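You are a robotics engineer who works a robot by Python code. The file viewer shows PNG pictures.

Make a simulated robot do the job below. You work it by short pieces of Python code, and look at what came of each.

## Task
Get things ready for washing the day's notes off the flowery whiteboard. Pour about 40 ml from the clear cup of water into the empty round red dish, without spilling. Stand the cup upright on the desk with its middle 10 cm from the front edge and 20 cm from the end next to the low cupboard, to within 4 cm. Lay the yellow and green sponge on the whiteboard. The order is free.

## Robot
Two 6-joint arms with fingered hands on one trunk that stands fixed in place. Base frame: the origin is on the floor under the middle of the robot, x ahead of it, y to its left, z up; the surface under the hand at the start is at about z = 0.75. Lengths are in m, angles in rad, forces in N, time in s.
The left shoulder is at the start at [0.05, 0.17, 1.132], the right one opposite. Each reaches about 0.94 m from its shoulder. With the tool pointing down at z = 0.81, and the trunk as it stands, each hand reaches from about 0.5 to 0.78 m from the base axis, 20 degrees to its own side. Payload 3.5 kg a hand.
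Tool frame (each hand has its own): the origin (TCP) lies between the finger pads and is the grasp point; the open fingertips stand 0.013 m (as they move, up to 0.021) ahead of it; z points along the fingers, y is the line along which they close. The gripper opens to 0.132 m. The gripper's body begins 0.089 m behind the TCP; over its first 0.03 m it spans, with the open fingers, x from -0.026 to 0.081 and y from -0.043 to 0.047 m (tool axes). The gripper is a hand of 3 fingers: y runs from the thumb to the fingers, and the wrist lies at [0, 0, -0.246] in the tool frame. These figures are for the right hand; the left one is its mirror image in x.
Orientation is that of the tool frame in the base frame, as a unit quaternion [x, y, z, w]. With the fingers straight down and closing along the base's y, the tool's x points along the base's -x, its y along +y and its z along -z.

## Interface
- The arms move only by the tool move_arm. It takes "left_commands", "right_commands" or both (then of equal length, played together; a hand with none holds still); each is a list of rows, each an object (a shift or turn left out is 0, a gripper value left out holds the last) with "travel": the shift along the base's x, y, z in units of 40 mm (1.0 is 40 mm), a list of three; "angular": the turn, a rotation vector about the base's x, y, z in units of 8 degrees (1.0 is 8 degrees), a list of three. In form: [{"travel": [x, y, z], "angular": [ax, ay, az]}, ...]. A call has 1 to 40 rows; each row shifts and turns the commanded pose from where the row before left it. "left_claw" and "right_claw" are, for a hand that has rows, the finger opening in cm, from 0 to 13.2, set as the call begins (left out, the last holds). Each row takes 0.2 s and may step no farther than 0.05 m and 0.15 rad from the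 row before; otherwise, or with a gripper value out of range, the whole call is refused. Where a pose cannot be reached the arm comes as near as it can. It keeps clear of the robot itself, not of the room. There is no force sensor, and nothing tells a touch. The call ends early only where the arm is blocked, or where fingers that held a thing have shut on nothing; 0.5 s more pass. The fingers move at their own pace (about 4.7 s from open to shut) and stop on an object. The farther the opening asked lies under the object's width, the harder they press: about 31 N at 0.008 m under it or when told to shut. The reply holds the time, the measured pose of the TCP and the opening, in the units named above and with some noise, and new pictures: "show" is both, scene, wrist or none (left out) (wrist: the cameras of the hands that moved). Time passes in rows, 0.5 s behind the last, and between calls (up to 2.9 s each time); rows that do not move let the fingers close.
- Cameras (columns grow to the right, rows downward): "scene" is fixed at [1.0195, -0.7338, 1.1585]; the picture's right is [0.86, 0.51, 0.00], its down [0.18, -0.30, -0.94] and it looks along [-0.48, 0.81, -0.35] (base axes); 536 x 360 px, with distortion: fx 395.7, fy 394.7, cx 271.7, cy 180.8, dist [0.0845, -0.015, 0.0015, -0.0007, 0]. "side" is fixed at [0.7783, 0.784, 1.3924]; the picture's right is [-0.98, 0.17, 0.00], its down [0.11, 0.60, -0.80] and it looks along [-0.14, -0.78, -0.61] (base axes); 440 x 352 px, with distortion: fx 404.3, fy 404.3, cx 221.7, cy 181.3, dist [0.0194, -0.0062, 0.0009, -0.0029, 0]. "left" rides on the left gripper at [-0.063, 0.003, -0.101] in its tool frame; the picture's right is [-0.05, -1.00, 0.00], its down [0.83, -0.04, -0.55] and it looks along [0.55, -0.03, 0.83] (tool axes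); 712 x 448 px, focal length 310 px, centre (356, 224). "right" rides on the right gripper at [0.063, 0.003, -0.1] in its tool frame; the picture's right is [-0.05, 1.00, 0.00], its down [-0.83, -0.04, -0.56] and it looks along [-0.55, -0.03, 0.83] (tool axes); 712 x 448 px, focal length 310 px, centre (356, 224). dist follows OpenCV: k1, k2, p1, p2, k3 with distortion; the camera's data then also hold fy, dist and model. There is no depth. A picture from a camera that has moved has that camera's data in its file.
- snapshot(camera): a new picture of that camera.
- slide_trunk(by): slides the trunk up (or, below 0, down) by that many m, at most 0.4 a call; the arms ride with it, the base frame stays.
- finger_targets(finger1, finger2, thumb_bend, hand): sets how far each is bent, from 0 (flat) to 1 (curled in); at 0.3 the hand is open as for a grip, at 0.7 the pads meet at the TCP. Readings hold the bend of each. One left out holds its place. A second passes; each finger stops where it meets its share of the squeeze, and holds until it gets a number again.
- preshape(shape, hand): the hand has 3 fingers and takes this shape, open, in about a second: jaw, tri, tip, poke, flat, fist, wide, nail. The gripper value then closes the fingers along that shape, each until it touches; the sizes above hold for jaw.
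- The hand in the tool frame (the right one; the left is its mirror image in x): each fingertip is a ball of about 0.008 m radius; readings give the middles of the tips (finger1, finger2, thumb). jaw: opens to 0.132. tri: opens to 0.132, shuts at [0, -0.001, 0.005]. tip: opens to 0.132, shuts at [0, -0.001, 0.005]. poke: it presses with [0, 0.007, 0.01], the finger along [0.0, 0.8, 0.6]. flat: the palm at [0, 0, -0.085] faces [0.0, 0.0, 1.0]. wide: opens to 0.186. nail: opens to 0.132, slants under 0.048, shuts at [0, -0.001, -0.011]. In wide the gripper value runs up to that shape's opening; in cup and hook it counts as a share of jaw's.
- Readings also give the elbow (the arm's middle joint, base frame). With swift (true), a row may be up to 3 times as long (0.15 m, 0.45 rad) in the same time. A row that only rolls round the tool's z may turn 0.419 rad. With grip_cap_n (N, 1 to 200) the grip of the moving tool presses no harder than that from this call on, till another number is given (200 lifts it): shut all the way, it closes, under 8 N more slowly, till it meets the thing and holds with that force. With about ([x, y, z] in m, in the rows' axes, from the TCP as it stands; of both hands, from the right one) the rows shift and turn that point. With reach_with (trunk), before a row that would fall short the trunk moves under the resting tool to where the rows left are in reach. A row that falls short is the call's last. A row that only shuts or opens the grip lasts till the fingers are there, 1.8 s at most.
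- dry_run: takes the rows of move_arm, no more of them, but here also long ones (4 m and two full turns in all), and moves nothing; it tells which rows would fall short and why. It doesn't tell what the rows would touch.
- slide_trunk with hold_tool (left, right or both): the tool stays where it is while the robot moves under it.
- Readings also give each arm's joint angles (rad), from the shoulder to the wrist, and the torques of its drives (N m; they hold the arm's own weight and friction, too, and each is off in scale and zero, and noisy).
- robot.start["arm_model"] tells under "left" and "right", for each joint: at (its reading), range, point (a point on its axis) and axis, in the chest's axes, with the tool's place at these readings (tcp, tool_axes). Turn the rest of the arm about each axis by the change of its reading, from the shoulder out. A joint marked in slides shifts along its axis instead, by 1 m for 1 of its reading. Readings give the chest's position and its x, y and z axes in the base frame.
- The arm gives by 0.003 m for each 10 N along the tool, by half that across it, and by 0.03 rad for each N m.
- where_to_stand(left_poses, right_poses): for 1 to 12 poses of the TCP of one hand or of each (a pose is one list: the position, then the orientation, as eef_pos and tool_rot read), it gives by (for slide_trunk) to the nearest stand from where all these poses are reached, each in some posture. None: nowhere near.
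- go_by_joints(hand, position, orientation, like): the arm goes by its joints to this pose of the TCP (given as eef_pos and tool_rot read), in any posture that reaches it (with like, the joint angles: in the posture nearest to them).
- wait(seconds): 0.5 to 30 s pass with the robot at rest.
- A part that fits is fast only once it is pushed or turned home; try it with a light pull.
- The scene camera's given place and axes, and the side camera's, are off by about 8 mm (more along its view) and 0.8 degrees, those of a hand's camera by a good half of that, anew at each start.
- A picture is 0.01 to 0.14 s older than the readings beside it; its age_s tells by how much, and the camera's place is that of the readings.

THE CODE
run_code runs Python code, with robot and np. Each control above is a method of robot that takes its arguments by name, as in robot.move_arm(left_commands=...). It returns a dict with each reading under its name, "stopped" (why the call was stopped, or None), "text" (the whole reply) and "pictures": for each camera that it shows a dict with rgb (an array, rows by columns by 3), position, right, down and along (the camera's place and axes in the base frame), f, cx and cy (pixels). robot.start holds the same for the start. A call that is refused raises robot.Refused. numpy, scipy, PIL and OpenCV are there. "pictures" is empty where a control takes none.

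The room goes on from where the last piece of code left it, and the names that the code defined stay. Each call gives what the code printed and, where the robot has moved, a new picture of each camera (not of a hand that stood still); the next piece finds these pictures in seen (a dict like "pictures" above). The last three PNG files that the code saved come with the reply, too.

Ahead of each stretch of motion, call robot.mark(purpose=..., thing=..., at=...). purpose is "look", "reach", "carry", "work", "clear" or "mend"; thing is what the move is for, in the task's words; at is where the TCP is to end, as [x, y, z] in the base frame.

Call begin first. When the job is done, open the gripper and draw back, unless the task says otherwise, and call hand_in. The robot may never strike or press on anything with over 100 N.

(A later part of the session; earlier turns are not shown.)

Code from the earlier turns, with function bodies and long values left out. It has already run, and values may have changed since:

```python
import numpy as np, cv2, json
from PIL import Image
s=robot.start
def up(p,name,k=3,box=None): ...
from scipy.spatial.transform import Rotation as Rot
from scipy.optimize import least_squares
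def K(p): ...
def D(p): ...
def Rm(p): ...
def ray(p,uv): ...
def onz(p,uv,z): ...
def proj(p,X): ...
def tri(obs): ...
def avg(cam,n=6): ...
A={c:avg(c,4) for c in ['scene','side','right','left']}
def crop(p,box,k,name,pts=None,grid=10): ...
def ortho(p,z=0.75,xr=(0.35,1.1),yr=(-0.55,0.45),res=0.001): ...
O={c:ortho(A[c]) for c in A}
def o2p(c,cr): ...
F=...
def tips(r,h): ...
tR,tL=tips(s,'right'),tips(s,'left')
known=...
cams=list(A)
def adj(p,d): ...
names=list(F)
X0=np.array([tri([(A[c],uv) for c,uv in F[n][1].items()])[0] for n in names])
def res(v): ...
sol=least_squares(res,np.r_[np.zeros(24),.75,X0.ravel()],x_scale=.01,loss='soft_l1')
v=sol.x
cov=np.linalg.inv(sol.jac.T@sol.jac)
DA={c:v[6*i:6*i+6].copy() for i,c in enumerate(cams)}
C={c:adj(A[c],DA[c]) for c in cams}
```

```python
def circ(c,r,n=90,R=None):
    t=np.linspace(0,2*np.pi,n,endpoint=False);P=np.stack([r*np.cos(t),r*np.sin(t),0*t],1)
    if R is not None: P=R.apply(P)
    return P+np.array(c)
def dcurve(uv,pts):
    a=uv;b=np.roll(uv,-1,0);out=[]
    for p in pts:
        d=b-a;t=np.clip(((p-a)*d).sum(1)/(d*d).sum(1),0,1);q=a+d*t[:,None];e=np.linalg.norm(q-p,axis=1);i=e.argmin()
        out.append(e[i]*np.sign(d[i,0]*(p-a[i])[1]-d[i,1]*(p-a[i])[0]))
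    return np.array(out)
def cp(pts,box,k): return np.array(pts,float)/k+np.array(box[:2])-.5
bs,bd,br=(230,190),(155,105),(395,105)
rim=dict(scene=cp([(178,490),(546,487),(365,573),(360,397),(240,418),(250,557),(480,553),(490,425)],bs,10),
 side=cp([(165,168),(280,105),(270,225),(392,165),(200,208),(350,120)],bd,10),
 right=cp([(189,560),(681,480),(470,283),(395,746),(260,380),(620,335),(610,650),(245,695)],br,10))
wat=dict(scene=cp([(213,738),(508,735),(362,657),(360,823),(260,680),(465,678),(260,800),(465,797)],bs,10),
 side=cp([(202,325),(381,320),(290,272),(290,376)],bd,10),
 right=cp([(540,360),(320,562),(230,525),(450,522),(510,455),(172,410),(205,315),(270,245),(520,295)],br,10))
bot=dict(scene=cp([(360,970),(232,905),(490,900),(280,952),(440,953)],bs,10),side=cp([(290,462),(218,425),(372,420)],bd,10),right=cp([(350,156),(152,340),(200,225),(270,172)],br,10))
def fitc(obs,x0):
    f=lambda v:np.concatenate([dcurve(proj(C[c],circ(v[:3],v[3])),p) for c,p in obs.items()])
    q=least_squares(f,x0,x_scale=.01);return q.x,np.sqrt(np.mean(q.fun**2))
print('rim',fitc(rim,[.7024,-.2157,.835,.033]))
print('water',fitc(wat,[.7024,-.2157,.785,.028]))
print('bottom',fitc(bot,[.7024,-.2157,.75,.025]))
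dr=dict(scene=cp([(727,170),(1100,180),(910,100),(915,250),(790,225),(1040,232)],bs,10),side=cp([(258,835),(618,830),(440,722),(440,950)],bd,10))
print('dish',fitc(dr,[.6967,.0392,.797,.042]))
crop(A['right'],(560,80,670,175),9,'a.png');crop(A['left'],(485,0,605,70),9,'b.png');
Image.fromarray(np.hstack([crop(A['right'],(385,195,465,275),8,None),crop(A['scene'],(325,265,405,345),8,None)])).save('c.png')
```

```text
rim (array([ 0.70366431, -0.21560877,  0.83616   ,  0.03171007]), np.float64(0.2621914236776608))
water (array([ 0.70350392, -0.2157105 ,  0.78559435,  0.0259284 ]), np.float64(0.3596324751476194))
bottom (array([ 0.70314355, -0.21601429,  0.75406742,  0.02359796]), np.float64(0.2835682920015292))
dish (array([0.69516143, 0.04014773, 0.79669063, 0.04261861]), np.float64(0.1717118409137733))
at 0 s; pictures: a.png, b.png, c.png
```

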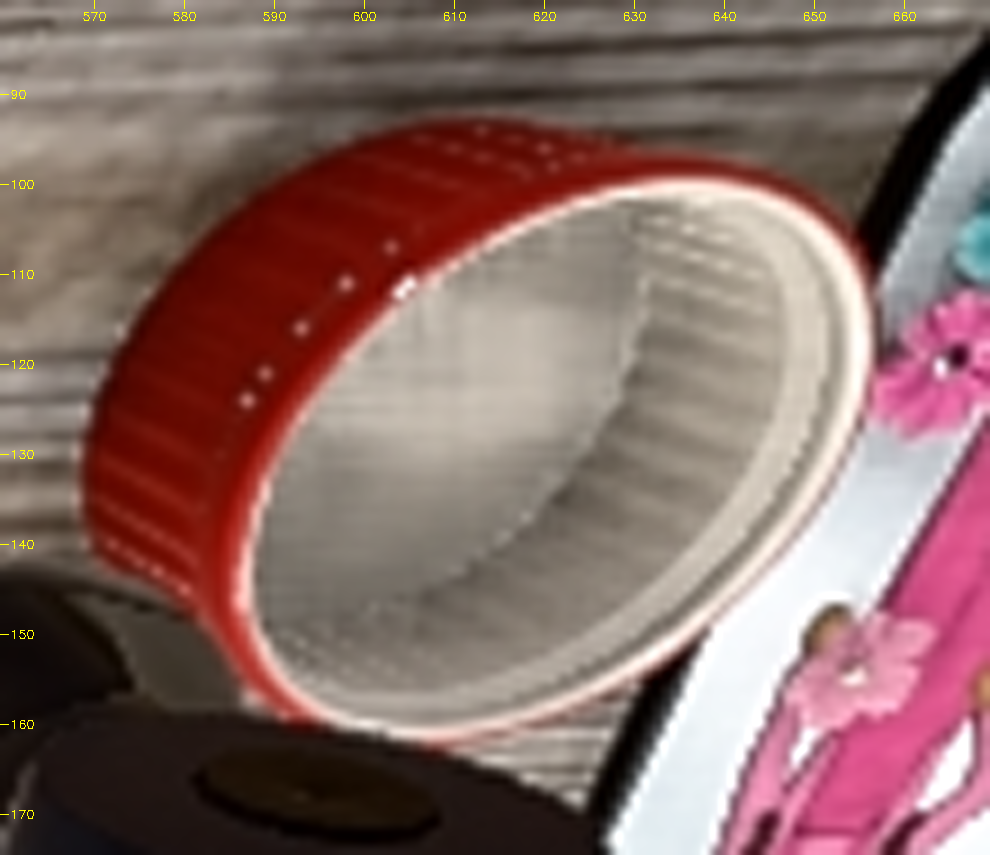

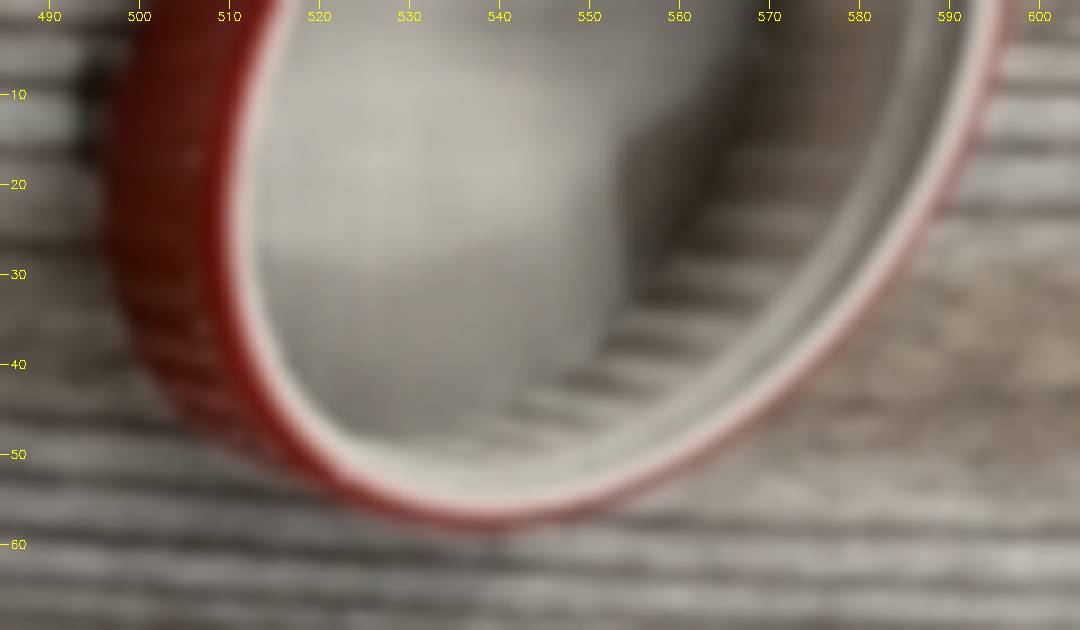

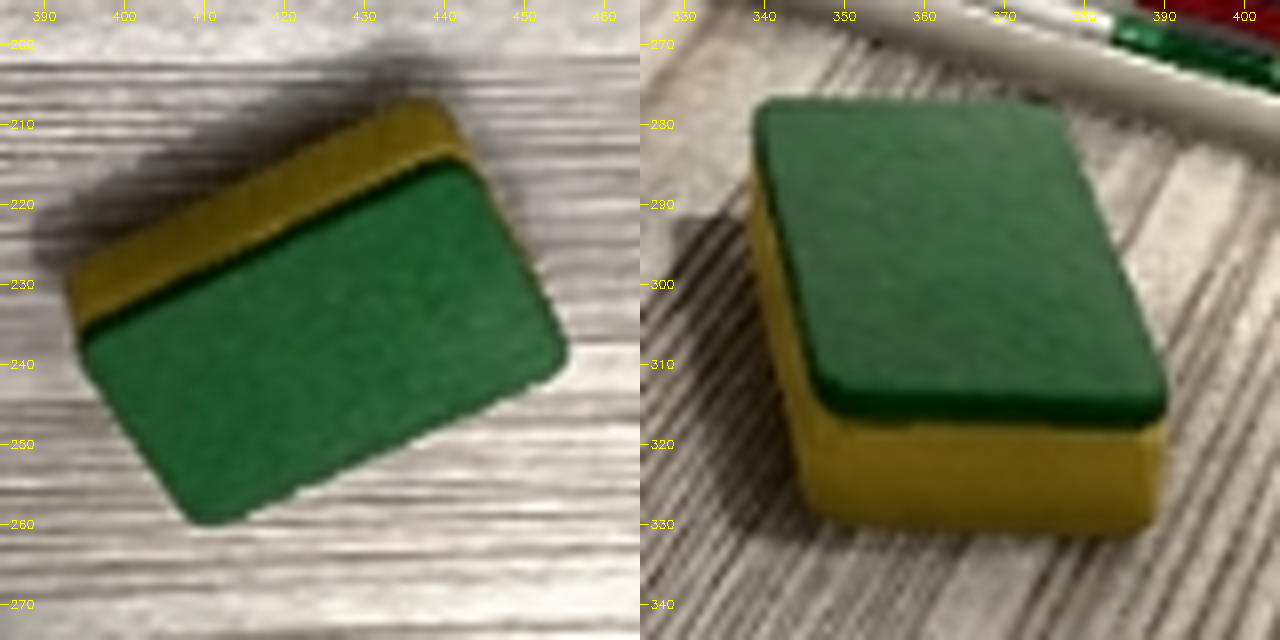

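```python
AM=s['arm_model']['right']
def fk(q,chest=None,full=False):
    cpos=np.array(s['chest position'] if chest is None else chest);CA=np.array(s['chest axes']).T
    R=Rot.identity();t=np.zeros(3);pts=[]
    for i in range(7):
        a=np.array(AM['axis'][i],float);p=np.array(AM['point'][i]);d=q[i]-AM['at'][i]
        pts.append(cpos+CA@(R.apply(p)+t))
        if not a.any(): continue
        a/=np.linalg.norm(a)
        if AM['slides'][i]: t=t+R.apply(a*d)
        else:
            r=Rot.from_rotvec(a*d);t=t+R.apply(p-r.apply(p));R=R*r
    pos=cpos+CA@(R.apply(AM['tcp'])+t);Ro=Rot.from_matrix(CA)*R*Rot.from_matrix(np.array(AM['tool_axes']).T)
    return (pos,Ro,pts) if full else (pos,Ro)
def ik(p,R,q0,chest=None):
    idx=[0,1,3,4,5,6]
    def f(x):
        q=np.zeros(7);q[idx]=x;a,b=fk(q,chest);return np.r_[a-p,.3*(b*R.inv()).as_rotvec()]
    o=least_squares(f,np.array(q0)[idx]);q=np.zeros(7);q[idx]=o.x;return q
def ori(h,p):
    h,p=np.radians([h,p]);z=np.array([np.cos(h)*np.cos(p),np.sin(h)*np.cos(p),-np.sin(p)]);y=np.array([np.sin(h),-np.cos(h),0]);x=np.cross(y,z)
    return Rot.from_matrix(np.stack([x,y,z],1))
cmd=[np.array(s['right_eef_pos']),Rot.from_quat(s['right_tool_rot'])]
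def rows(path,start=None):
    p,R=start or cmd;out=[]
    for a,b in path:
        out.append(dict(travel=((a-p)/.04).tolist(),angular=((b*R.inv()).as_rotvec()/np.radians(8)).tolist()));p,R=a,b
    return out
def stat(rw): return 'n %d max step %.4f m %.3f rad'%(len(rw),max(np.linalg.norm(r['travel']) for r in rw)*.04,max(np.linalg.norm(r['angular']) for r in rw)*np.radians(8))
last=s
def go(path,**kw):
    global last
    r=robot.move_arm(right_commands=rows(path),**kw);last=r
    cmd[0],cmd[1]=path[-1]
    print('stopped',r['stopped'],'t',r['clock'],'pos',r['right_eef_pos'],'err mm',((np.array(r['right_eef_pos'])-cmd[0])*1e3).round(1),'deg',np.degrees((Rot.from_quat(r['right_tool_rot'])*cmd[1].inv()).as_rotvec()).round(2))
    print(' w',r['right_width'],'tips',r['right_fingertips'],'bend',r['right_bend'],'q',r['right_joint angles'],'chest',r['chest position'])
    return r
def ease(n,a=.25):
    t=(np.arange(n)+.5)/n;v=np.sin(np.pi/2*np.clip(np.minimum(t,1-t)/a,0,1))**1.5;return np.cumsum(v)/v.sum()
def bez(P,t):
    P=[np.array(p,float) for p in P]
    while len(P)>1: P=[a*(1-t)+b*t for a,b in zip(P[:-1],P[1:])]
    return P[0]
Rg=ori(40,20);zg=Rg.apply([0,0,1]);G=np.array([.7035,-.2157,.799])
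pre=G-.085*zg
q0=np.array(s['right_joint angles']);q1=ik(pre,Rg,[.3,1.1,0,.1,1.6,-1,-.2]);print(q1.round(3))
path=[]
for t in ease(32,.2):
    _,R=fk(q0+(q1-q0)*t)
    path.append((bez([cmd[0],cmd[0]+[.02,0,-.1],pre-.05*zg+[0,0,.03],pre],t),R))
path[-1]=(pre,Rg)
print(stat(rows(path)))
q=q0
for i,(p,R) in enumerate(path):
    q=ik(p,R,q)
    if i%3==1: print(p.round(3),q.round(2))
print(robot.dry_run(right_commands=rows(path))['text'])
```

```text
[ 0.536  1.142  0.     0.109  1.369 -1.132 -0.324]
n 32 max step 0.0129 m 0.117 rad
[ 0.607 -0.316  1.114] [ 0.26  1.95  0.    0.2   0.01 -1.95 -1.81]
[ 0.611 -0.316  1.091] [ 0.3   1.91  0.    0.19  0.12 -1.91 -1.72]
[ 0.615 -0.314  1.055] [ 0.36  1.84  0.    0.18  0.27 -1.85 -1.57]
[ 0.617 -0.311  1.016] [ 0.42  1.75  0.    0.17  0.43 -1.78 -1.41]
[ 0.618 -0.307  0.978] [ 0.47  1.66  0.    0.16  0.58 -1.7  -1.24]
[ 0.619 -0.301  0.941] [ 0.51  1.55  0.    0.15  0.73 -1.61 -1.07]
[ 0.621 -0.294  0.906] [ 0.55  1.45  0.    0.14  0.88 -1.51 -0.9 ]
[ 0.625 -0.286  0.875] [ 0.56  1.34  0.    0.13  1.03 -1.41 -0.72]
[ 0.632 -0.277  0.849] [ 0.56  1.23  0.    0.12  1.19 -1.28 -0.53]
[ 0.64  -0.269  0.832] [ 0.54  1.16  0.    0.11  1.33 -1.17 -0.37]
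[ 0.642 -0.267  0.828] [ 0.54  1.14  0.    0.11  1.37 -1.13 -0.32]
every row is in reach
right fingertips at the last pose, as now bent (base frame): [[0.696, -0.318, 0.839], [0.69, -0.323, 0.817], [0.596, -0.207, 0.829]]
at 0 s; pictures: scene, side
```

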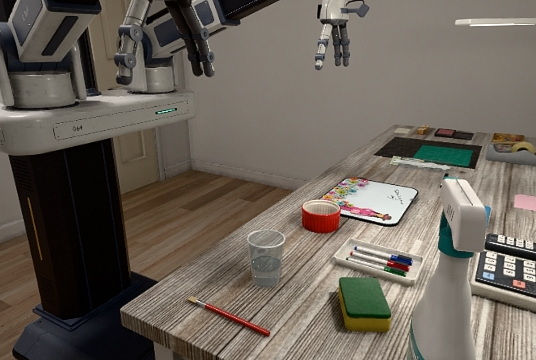

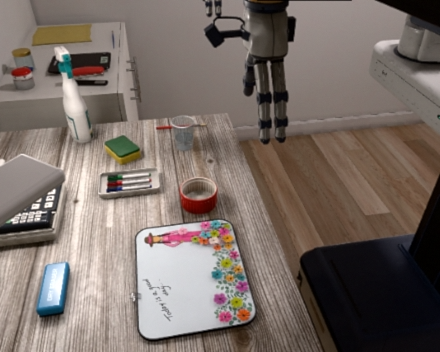

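```python
T=np.array(s['right_fingertips'])
for i,(p,R) in enumerate(path):
    t=p+R.apply(T)
    if i>17 and i%2: print(i,np.linalg.norm(t[:,:2]-G[:2],axis=1).round(3),t[:,2].round(3))
def seg(r,d): # area of the disc beyond chord offset d
    d=np.clip(d,-r,r);return r*r*np.arccos(d/r)-d*np.sqrt(r*r-d*d)
def held(th,rb=.0218,rt=.0308,H=.085,head=0):
    z=(np.arange(400)+.5)/400*H;r=rb+(rt-rb)*z/H;th=np.radians(th)
    d=rt-(H-z)/np.tan(th)-head/np.sin(th);return seg(r,d).mean()*H*1e6
for th in range(55,86,2): print(th,round(held(th),1),round(held(th,head=.001),1))
dish=np.array([.696,.0398,.797]);dd=np.array([np.cos(np.radians(85)),np.sin(np.radians(85)),0]);ax=np.cross([0,0,1],dd)
q=q1
for th in [0,20,40,60,75,82]:
    Rt=Rot.from_rotvec(ax*np.radians(th));lip=dish-.012*dd+[0,0,.02+(.075 if th==0 else 0)]
    p=lip+Rt.apply(-.032*dd+[0,0,-.037]-.008*zg);q=ik(p,Rt*Rg,q);print(th,p.round(3),q.round(2),'wrist',(p-.246*Rt.apply(zg)).round(3))
print(ik(np.array([.641,-.201,.799])-.008*zg,Rg,q1).round(2))
```

```text
19 [0.067 0.082 0.164] [0.95  0.936 0.862]
21 [0.076 0.092 0.154] [0.926 0.909 0.846]
23 [0.085 0.1   0.143] [0.901 0.882 0.835]
25 [0.094 0.106 0.13 ] [0.876 0.855 0.828]
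27 [0.1   0.109 0.117] [0.854 0.831 0.826]
29 [0.102 0.109 0.109] [0.84  0.817 0.826]
31 [0.103 0.109 0.107] [0.837 0.814 0.827]
55 80.5 84.4
57 73.9 78.0
59 66.9 71.0
61 59.7 63.8
63 52.5 56.5
65 45.4 49.4
67 38.6 42.4
69 32.2 35.8
71 26.1 29.5
73 20.4 23.6
75 15.1 18.1
77 10.4 13.1
79 6.3 8.6
81 2.9 4.8
83 0.5 1.8
85 0.0 0.2
0 [ 0.686 -0.009  0.858] [-0.03  1.18  0.    0.08  1.51 -0.63 -0.2 ] wrist [ 0.509 -0.157  0.942]
20 [ 0.686 -0.018  0.798] [-0.09  1.16  0.    0.08  1.07 -0.45 -0.02] wrist [ 0.512 -0.128  0.933]
40 [ 0.685 -0.022  0.815] [-0.19  1.27  0.    0.08  0.21 -0.47  0.62] wrist [ 0.516 -0.079  0.984]
60 [ 0.685 -0.02   0.832] [-0.32  1.34  0.    0.09 -0.38 -0.68  0.97] wrist [ 0.522 -0.014  1.016]
75 [ 0.686 -0.014  0.844] [-0.41  1.36  0.    0.11 -0.64 -0.87  1.05] wrist [0.526 0.039 1.024]
82 [ 0.686 -0.011  0.849] [-0.46  1.37  0.    0.12 -0.74 -0.96  1.06] wrist [0.529 0.064 1.023]
[ 0.43  1.07  0.    0.09  1.45 -1.02 -0.39]
at 0 s; pictures: none, as the robot has not moved
```

```python
robot.mark(purpose="reach",thing="clear cup of water",at=(G-.008*zg).tolist())
r=go(path,right_claw=10.0)
B={c:avg(c,4) for c in ['scene','side','right']}
rB=r
up(B['right'],'a.png',2)
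```

```text
stopped None t 7.4 pos [0.6432, -0.2664, 0.8287] err mm [0.9 0.6 0.6] deg [-0.25  0.29  0.18]
 w 0.0972 tips [[0.0125, 0.0578, 0.0054], [-0.0123, 0.0584, 0.0042], [0.0, -0.0588, 0.0035]] bend [0.4, 0.4, 0.41] q [0.534, 1.148, 0.0, 0.108, 1.361, -1.133, -0.316] chest [0.0022, -0.0002, 1.1319]
at 7 s; pictures: scene, right, side, a.png
```

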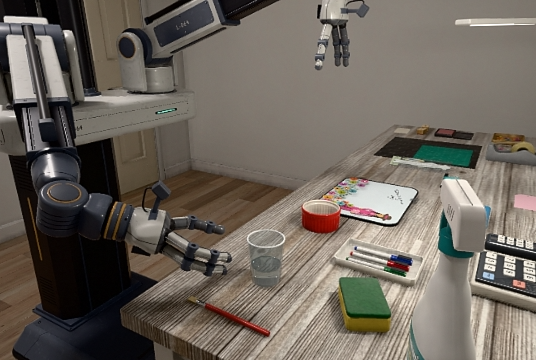

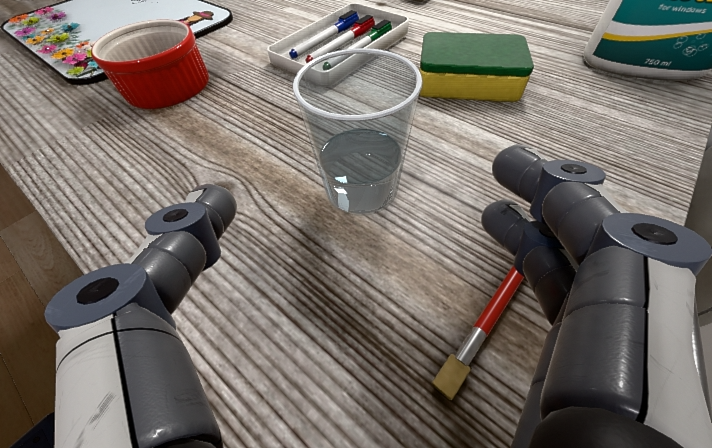

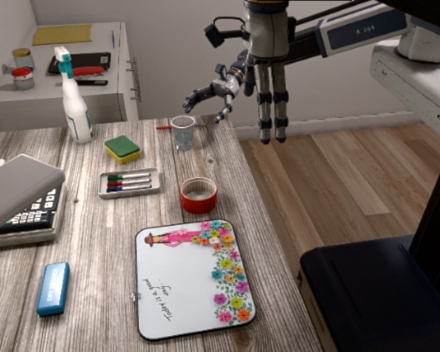

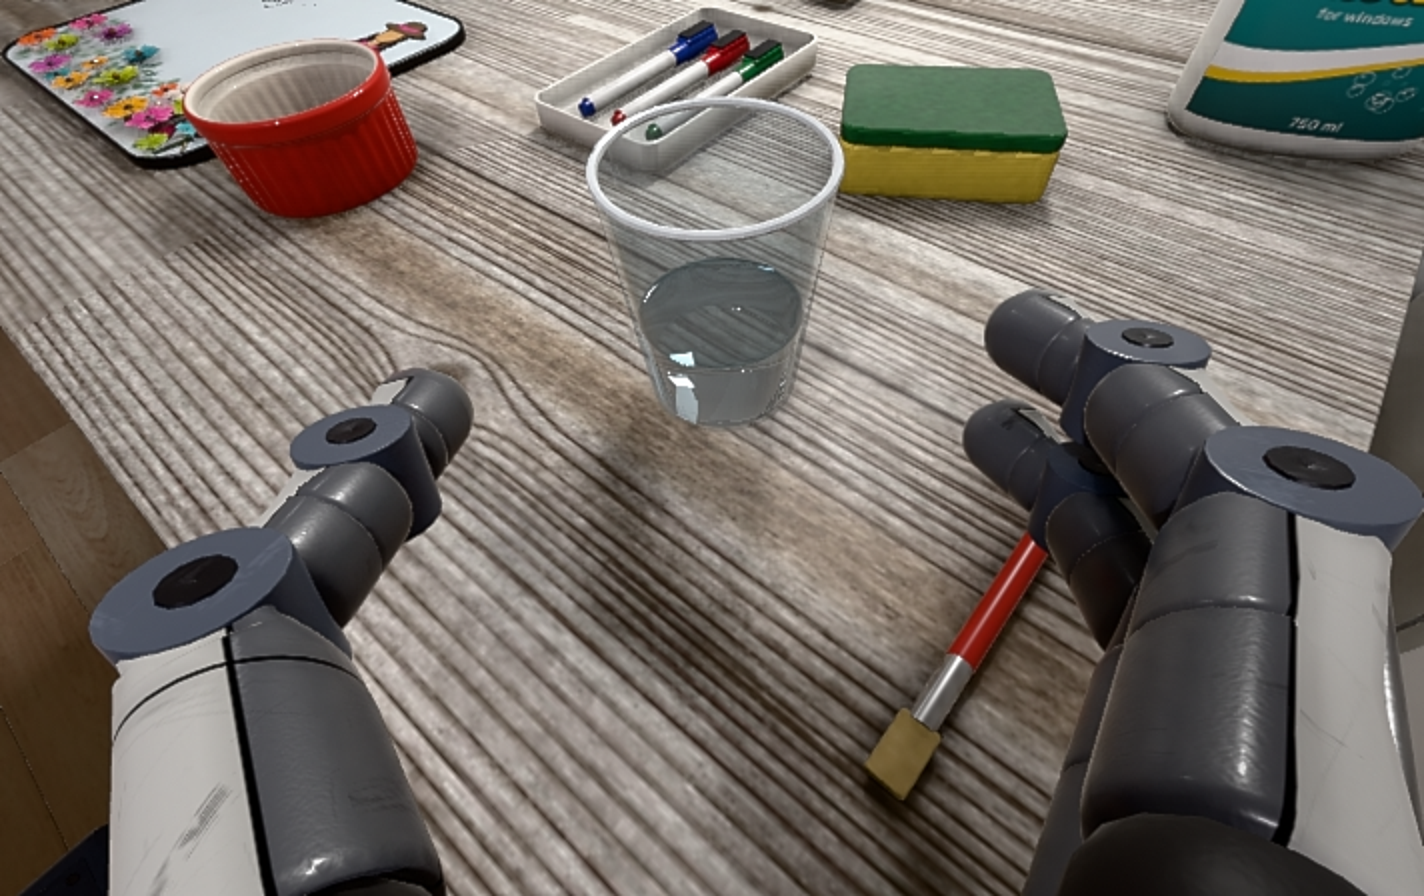

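```python
dcam=np.r_[Rm(A['right'])@DA['right'][:3],Rm(A['right'])@DA['right'][3:]]
def hc(p,d=None):
    d=dcam if d is None else d
    return adj(p,np.r_[Rm(p).T@d[:3],Rm(p).T@d[3:]])
H1=hc(B['right'])
pts=np.vstack([proj(H1,circ([.7036,-.2156,.8362],.0317,40)),proj(H1,circ([.7036,-.2156,.7856],.0259,40)),proj(H1,circ([.7036,-.2156,.7505],.0225,40))])
crop(H1,(280,35,435,225),7,'a.png',pts)
crop(H1,(305,115,420,225),12,'b.png')
crop(H1,(80,10,220,120),8,'c.png',proj(H1,circ(dish,.0426,40)))
print(proj(H1,tips(rB,'right')),B['right']['position'],Rm(B['right']))
```

```text
[[517.51065378 167.62053868]
 [505.84342143 224.64403133]
 [216.93279924 211.53936743]] [ 0.5879 -0.3148  0.9242] [[ 0.63   -0.775  -0.0488]
 [-0.6461 -0.4883 -0.5866]
 [ 0.4308  0.4011 -0.8084]]
at 7 s; pictures: a.png, b.png, c.png
```

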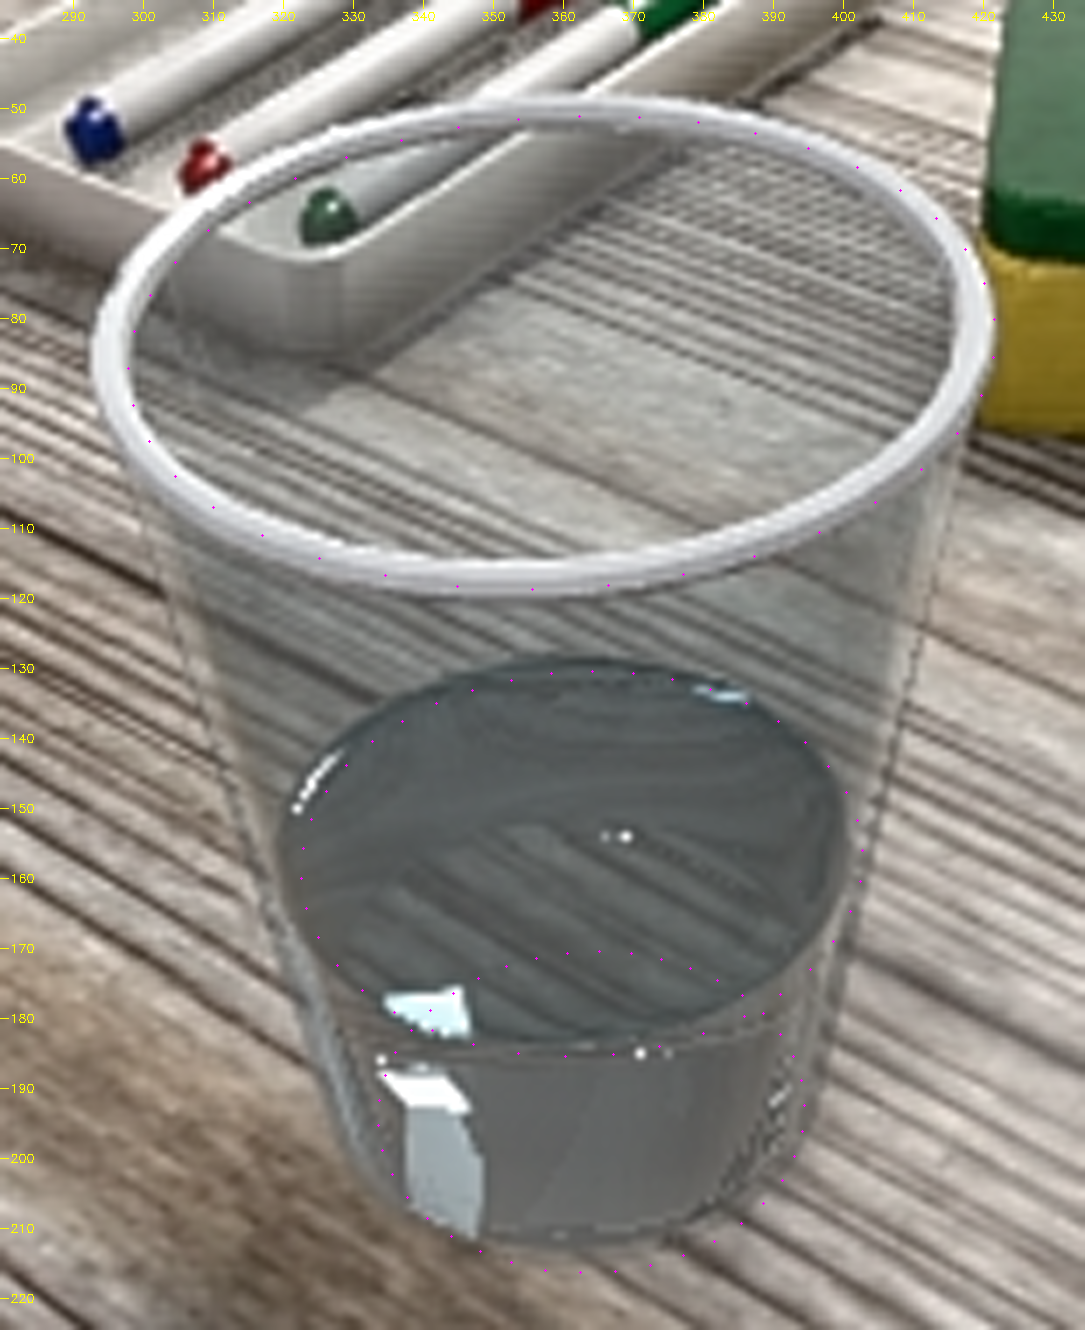

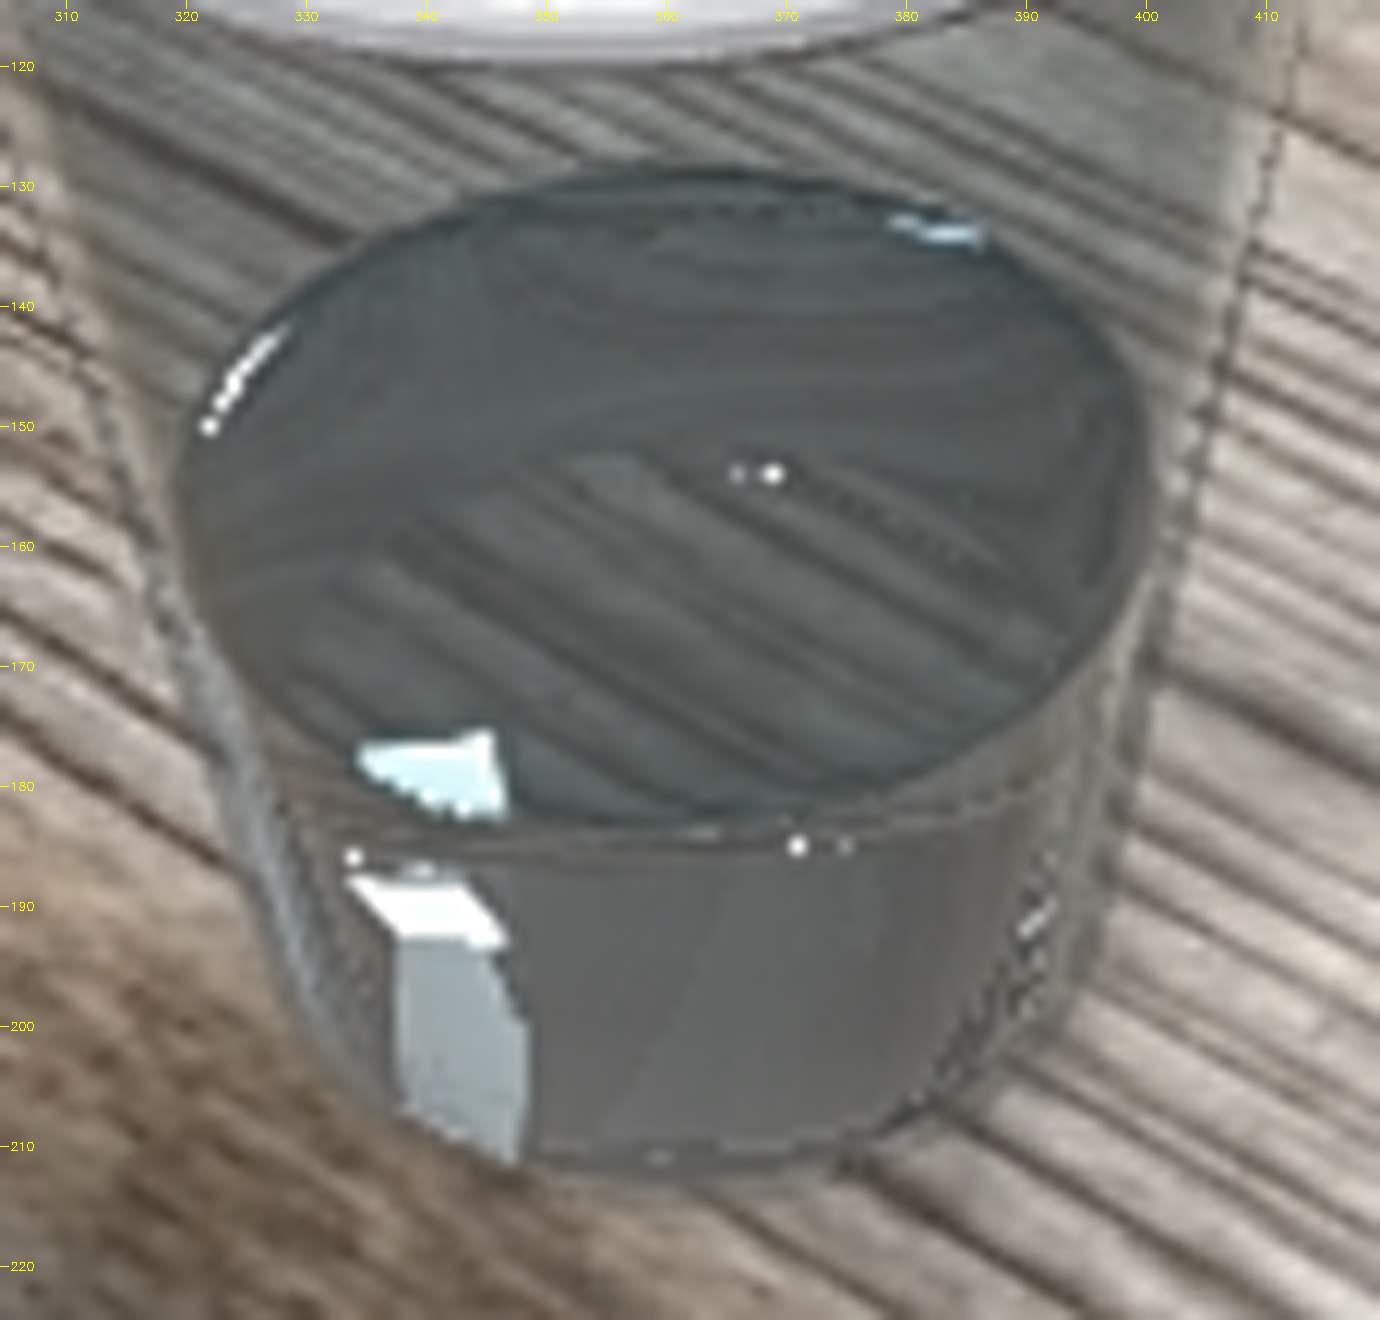

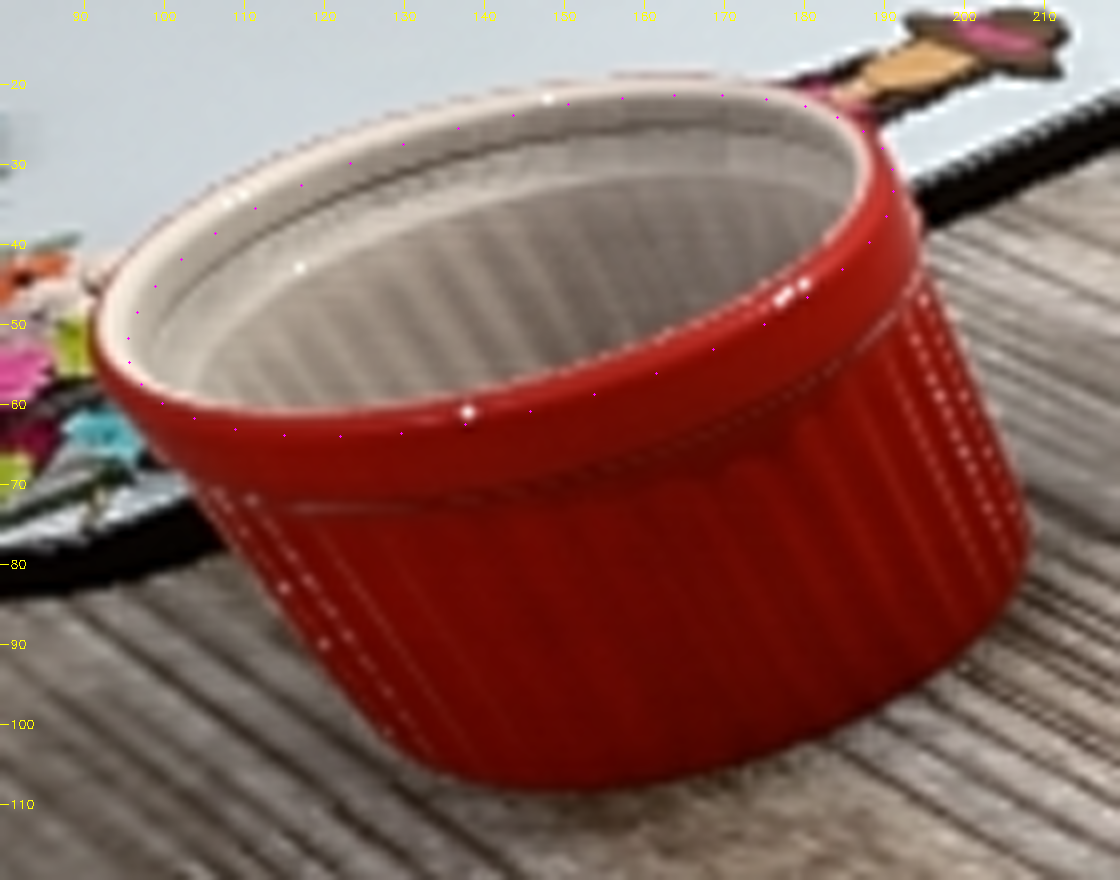

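```python
b1=(280,35);b2=(305,115)
rim['h1']=cp([(110,355),(973,320),(550,112),(520,578),(250,178),(800,143),(250,520),(800,525),(150,260),(930,225),(150,445),(930,420)],b1,7)
wat['h1']=cp([(175,510),(1153,465),(680,165),(660,828),(400,228),(950,210),(1090,640),(900,778),(260,330),(1100,335),(300,722),(205,610)],b2,12)
bot['h1']=cp([(680,1186),(500,1165),(860,1155),(360,1092),(1010,1070)],b2,12)
dr['h1']=cp([(103,320),(868,165),(650,80),(300,408),(600,358),(400,122),(230,200),(800,265)],(80,10),8)
dr['right']=cp([(243,590),(858,340),(690,188),(430,727),(405,290),(740,580),(560,212),(600,690)],(560,80),9)
dr['left']=cp([(240,220),(480,505),(985,30),(810,360),(300,405),(265,50)],(485,0),9)
sil_o=np.vstack([cp([(140,500),(185,640),(225,770)],b1,7),cp([(958,450),(932,590),(900,740)],b1,7),cp([(135,530),(200,760),(265,950),(1210,470),(1160,720),(1105,940)],b2,12)])
sil_i=np.vstack([cp([(165,510),(205,620),(925,470),(908,580)],b1,7),cp([(60,170),(1245,100),(1215,240)],b2,12)])
F['mb'][1]['h1']=cp([(93,130)],b1,7)[0];F['mr'][1]['h1']=cp([(205,168)],b1,7)[0];F['mg'][1]['h1']=cp([(328,218)],b1,7)[0]
F['btip'][1]['h1']=np.array([451.2,376.5])
known2=known+[('h1',tips(rB,'right')[0],(516.5,168)),('h1',tips(rB,'right')[1],(503.5,221.5)),('h1',tips(rB,'right')[2],(213,207))]
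def camset(v):
    Cc={c:adj(A[c],v[6*i:6*i+6]) for i,c in enumerate(cams)}
    d=np.r_[Rm(A['right'])@v[12:15],Rm(A['right'])@v[15:18]]
    Cc['h1']=adj(hc(B['right'],d),v[25:31]);return Cc,d
def sil(p,uvs,cx,cy,z0,r0,z1,r1):
    out=[];o=np.array(p['position'])
    for uv in uvs:
        d=ray(p,uv);P=o+np.linspace(.1,.3,2001)[:,None]*d
        out.append((np.hypot(P[:,0]-cx,P[:,1]-cy)-(r0+(r1-r0)*(P[:,2]-z0)/(z1-z0))).min())
    return np.array(out)
def res2(v):
    Cc,_=camset(v);zt=v[24];cx,cy,zr,rr,zw,rw,rb,dx,dy,dz,drr,rto=v[31:43];X=v[43:].reshape(-1,3);r=[]
    for i,c in enumerate(cams):
        k=1 if c in('scene','side') else .55
        r+=list(v[6*i:6*i+3]/(.006*k))+list(v[6*i+3:6*i+6]/(.009*k))
    r+=list(v[25:28]/.0007)+list(v[28:31]/.002)
    for n,x in zip(names,X):
        if F[n][0] is not None: r.append((x[2]-zt)/.0003)
        for c,uv in F[n][1].items(): r+=list((proj(Cc[c],x)[0]-uv)/(.6 if c!='h1' else 1.5))
    for c,x,uv in known2: r+=list((proj(Cc[c],x)[0]-uv)/(1.0 if c!='h1' else 3))
    for obs,cc,rad,sg in[(rim,[cx,cy,zr],rr,.4),(wat,[cx,cy,zw],rw,.5),(bot,[cx,cy,zt+.001],rb,1.),(dr,[dx,dy,dz],drr,.5)]:
        for c,p in obs.items(): r+=list(dcurve(proj(Cc[c],circ(cc,rad)),p)/sg)
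    r+=list(sil(Cc['h1'],sil_o,cx,cy,zt,rb+.0005,zr,rto)/.0005)
    return np.array(r)
sol2=least_squares(res2,np.r_[v[:25],np.zeros(6),.7036,-.2156,.8362,.0317,.7856,.026,.0225,.696,.04,.797,.0426,.0317,v[25:]],x_scale=.01,loss='soft_l1',max_nfev=25)
w=sol2.x;print(w[:24].reshape(4,6).round(4),'zt',w[24],w[25:31].round(4),np.sqrt(np.mean(sol2.fun**2)))
print(dict(zip('cx,cy,zr,rr,zw,rw,rb,dx,dy,dz,drr,rto'.split(','),w[31:43].round(4))))
C,dcam=camset(w);H1=C['h1'];DA={c:w[6*i:6*i+6].copy() for i,c in enumerate(cams)}
print('corner',w[43:46])
for nm,S in(('outer',sil_o),('inner',sil_i)):
    o=least_squares(lambda x:np.r_[sil(H1,S,w[31],w[32],w[24],x[0],w[33],x[1]),(3*(x[0]+(x[1]-x[0])*(w[35]-w[24])/(w[33]-w[24])-w[36]) if nm=='inner' else 0)],[.022,.031],x_scale=.01);print(nm,o.x,o.fun.round(4))
crop(H1,(410,20,545,110),8,'a.png')
```

```text
[[ 0.0029 -0.0022  0.0031  0.0069 -0.0003 -0.0021]
 [-0.0047  0.0001  0.0004  0.0065 -0.0015 -0.0036]
 [ 0.0019 -0.0014  0.0002 -0.0015 -0.0033  0.0051]
 [ 0.001   0.0028 -0.0005  0.0046 -0.0037 -0.0075]] zt 0.7519689168084057 [ 0.0001 -0.0003 -0.0004 -0.0014 -0.0003 -0.0004] 0.6821938823764478
{'cx': np.float64(0.704), 'cy': np.float64(-0.2142), 'zr': np.float64(0.8358), 'rr': np.float64(0.0316), 'zw': np.float64(0.7856), 'rw': np.float64(0.0262), 'rb': np.float64(0.0248), 'dx': np.float64(0.6962), 'dy': np.float64(0.041), 'dz': np.float64(0.7971), 'drr': np.float64(0.042), 'rto': np.float64(0.0326)}
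corner [ 0.54219274 -0.39982413  0.75188267]
outer [0.02598791 0.03234169] [-0.     -0.0002 -0.0003 -0.0001  0.0002  0.0002 -0.0002  0.0001 -0.0004
  0.0003  0.0004 -0.      0.    ]
inner [0.02317271 0.03071428] [ 0.0002 -0.0003 -0.0004  0.0001  0.0003  0.0002  0.0002  0.0001]
at 7 s; pictures: a.png
```

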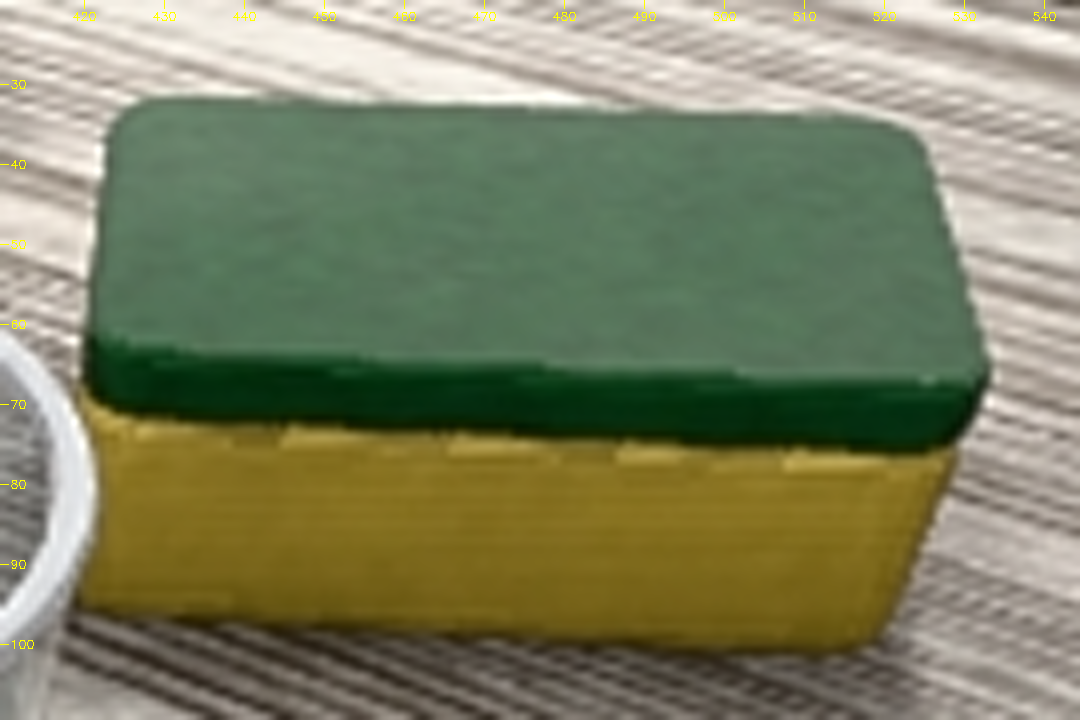

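```python
G=np.array([.7036,-.2146,.799])
gp=G-.001*zg
robot.mark(purpose="reach",thing="clear cup of water",at=gp.tolist())
p0=cmd[0].copy()
r=go([(p0+(gp-p0)*t,Rg) for t in ease(8,.35)],right_claw=8.4)
B2=avg('right',3);rB2=r
H2=hc(B2)
pts=np.vstack([proj(H2,circ([.704,-.2142,.8358],.0316,60)),proj(H2,circ([.704,-.2142,.7856],.0262,60))])
crop(H2,(180,30,560,330),4,'a.png',pts,20)
```

```text
stopped None t 9.3 pos [0.7011, -0.2157, 0.7998] err mm [-1.8 -0.5  0.5] deg [-0.25  0.29  0.18]
 w 0.0832 tips [[0.0119, 0.0496, 0.0048], [-0.0123, 0.0487, 0.0055], [0.0005, -0.0508, 0.0046]] bend [0.45, 0.45, 0.44] q [0.389, 1.126, 0.0, 0.148, 1.421, -0.998, -0.314] chest [0.0023, -0.0001, 1.1319]
at 9 s; pictures: scene, right, side, a.png
```

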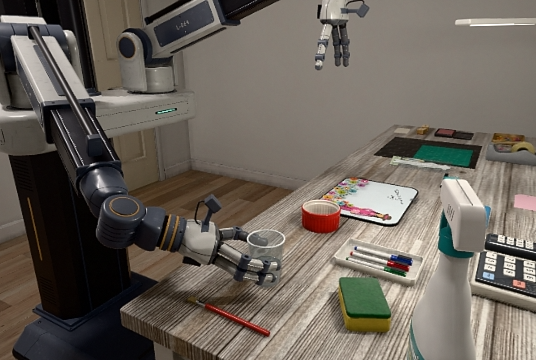

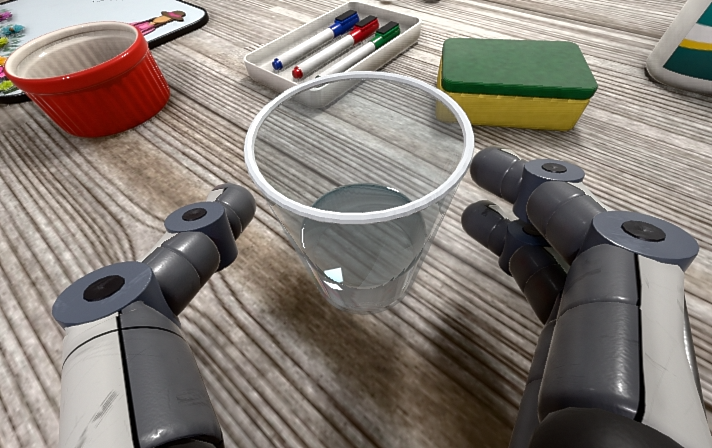

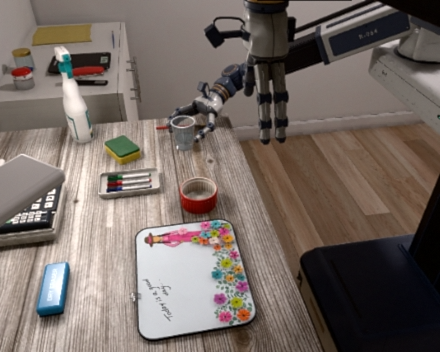

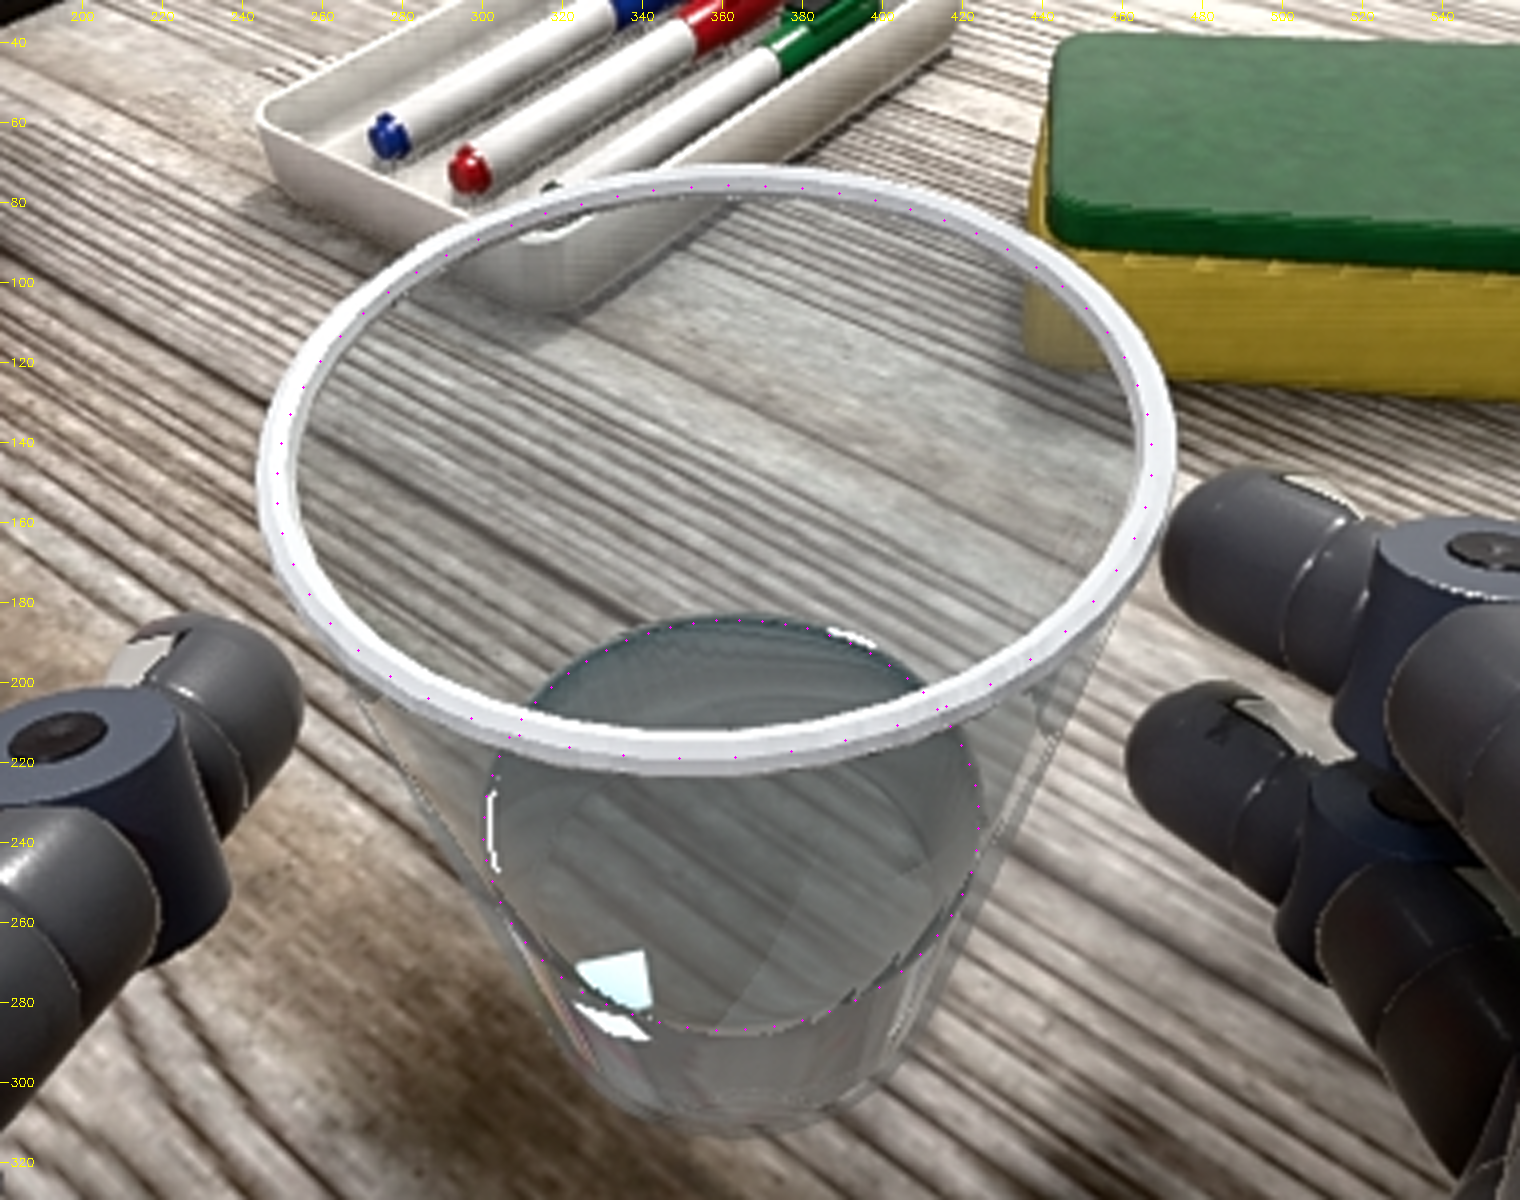

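```python
r=go([(gp,Rg)]*3,right_claw=0,grip_cap_n=7)
print(r['text'])
B3=avg('right',3);rB3=r
H3=hc(B3)
pts=np.vstack([proj(H3,circ([.704,-.2142,.8358],.0316,60)),proj(H3,circ([.704,-.2142,.7856],.0262,60))])
crop(H3,(180,30,560,330),4,'a.png',pts,20)
```

```text
stopped None t 11.5 pos [0.701, -0.2157, 0.7998] err mm [-1.9 -0.5  0.5] deg [-0.25  0.29  0.18]
 w 0.0538 tips [[0.0114, 0.0328, 0.0058], [-0.0123, 0.0319, 0.0054], [0.001, -0.0386, 0.0038]] bend [0.55, 0.55, 0.52] q [0.389, 1.126, 0.0, 0.148, 1.421, -0.998, -0.314] chest [0.0024, -0.0001, 1.1319]
clock: 11.5
left_eef_pos: [0.6173, 0.2457, 1.1007]
left_tool_rot: [0.0, 1.0, 0.0, -0.001]
left_width: 0.1321
left_shape: jaw
left_bend: [0.3, 0.3, 0.3]
left_fingertips: [[-0.0128, 0.0737, 0.0044], [0.0121, 0.0747, 0.0052], [-0.0001, -0.0752, 0.0045]]
left_joint angles: [0.133, 1.934, 0.0, 0.19, 0.0, -1.936, 1.438]
left_joint torques: [-0.07, 13.9, -0.91, 8.4, 0.01, 0.09, 0.0]
left_elbow: [0.525, 0.2334, 1.3137]
right_eef_pos: [0.701, -0.2157, 0.7998]
right_tool_rot: [0.771, 0.282, 0.536, -0.196]
right_width: 0.0538
right_shape: jaw
right_bend: [0.55, 0.55, 0.52]
right_fingertips: [[0.0114, 0.0328, 0.0058], [-0.0123, 0.0319, 0.0054], [0.001, -0.0386, 0.0038]]
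right_joint angles: [0.389, 1.126, 0.0, 0.148, 1.421, -0.998, -0.314]
right_joint torques: [-0.03, 12.33, 0.06, -11.19, 0.86, -0.49, -0.03]
right_elbow: [0.4422, -0.3298, 0.9305]
right joints allow a turn about the tool's z of: [3.316, -2.618]
trunk travel left (down, up): [-0.617, 0.093]
chest position: [0.0024, -0.0001, 1.1319]
chest axes: [[1.0, 0.0, -0.001], [0.0, 1.0, 0.0001], [0.001, -0.0001, 1.0]]
at 12 s; pictures: scene, right, side, a.png
```

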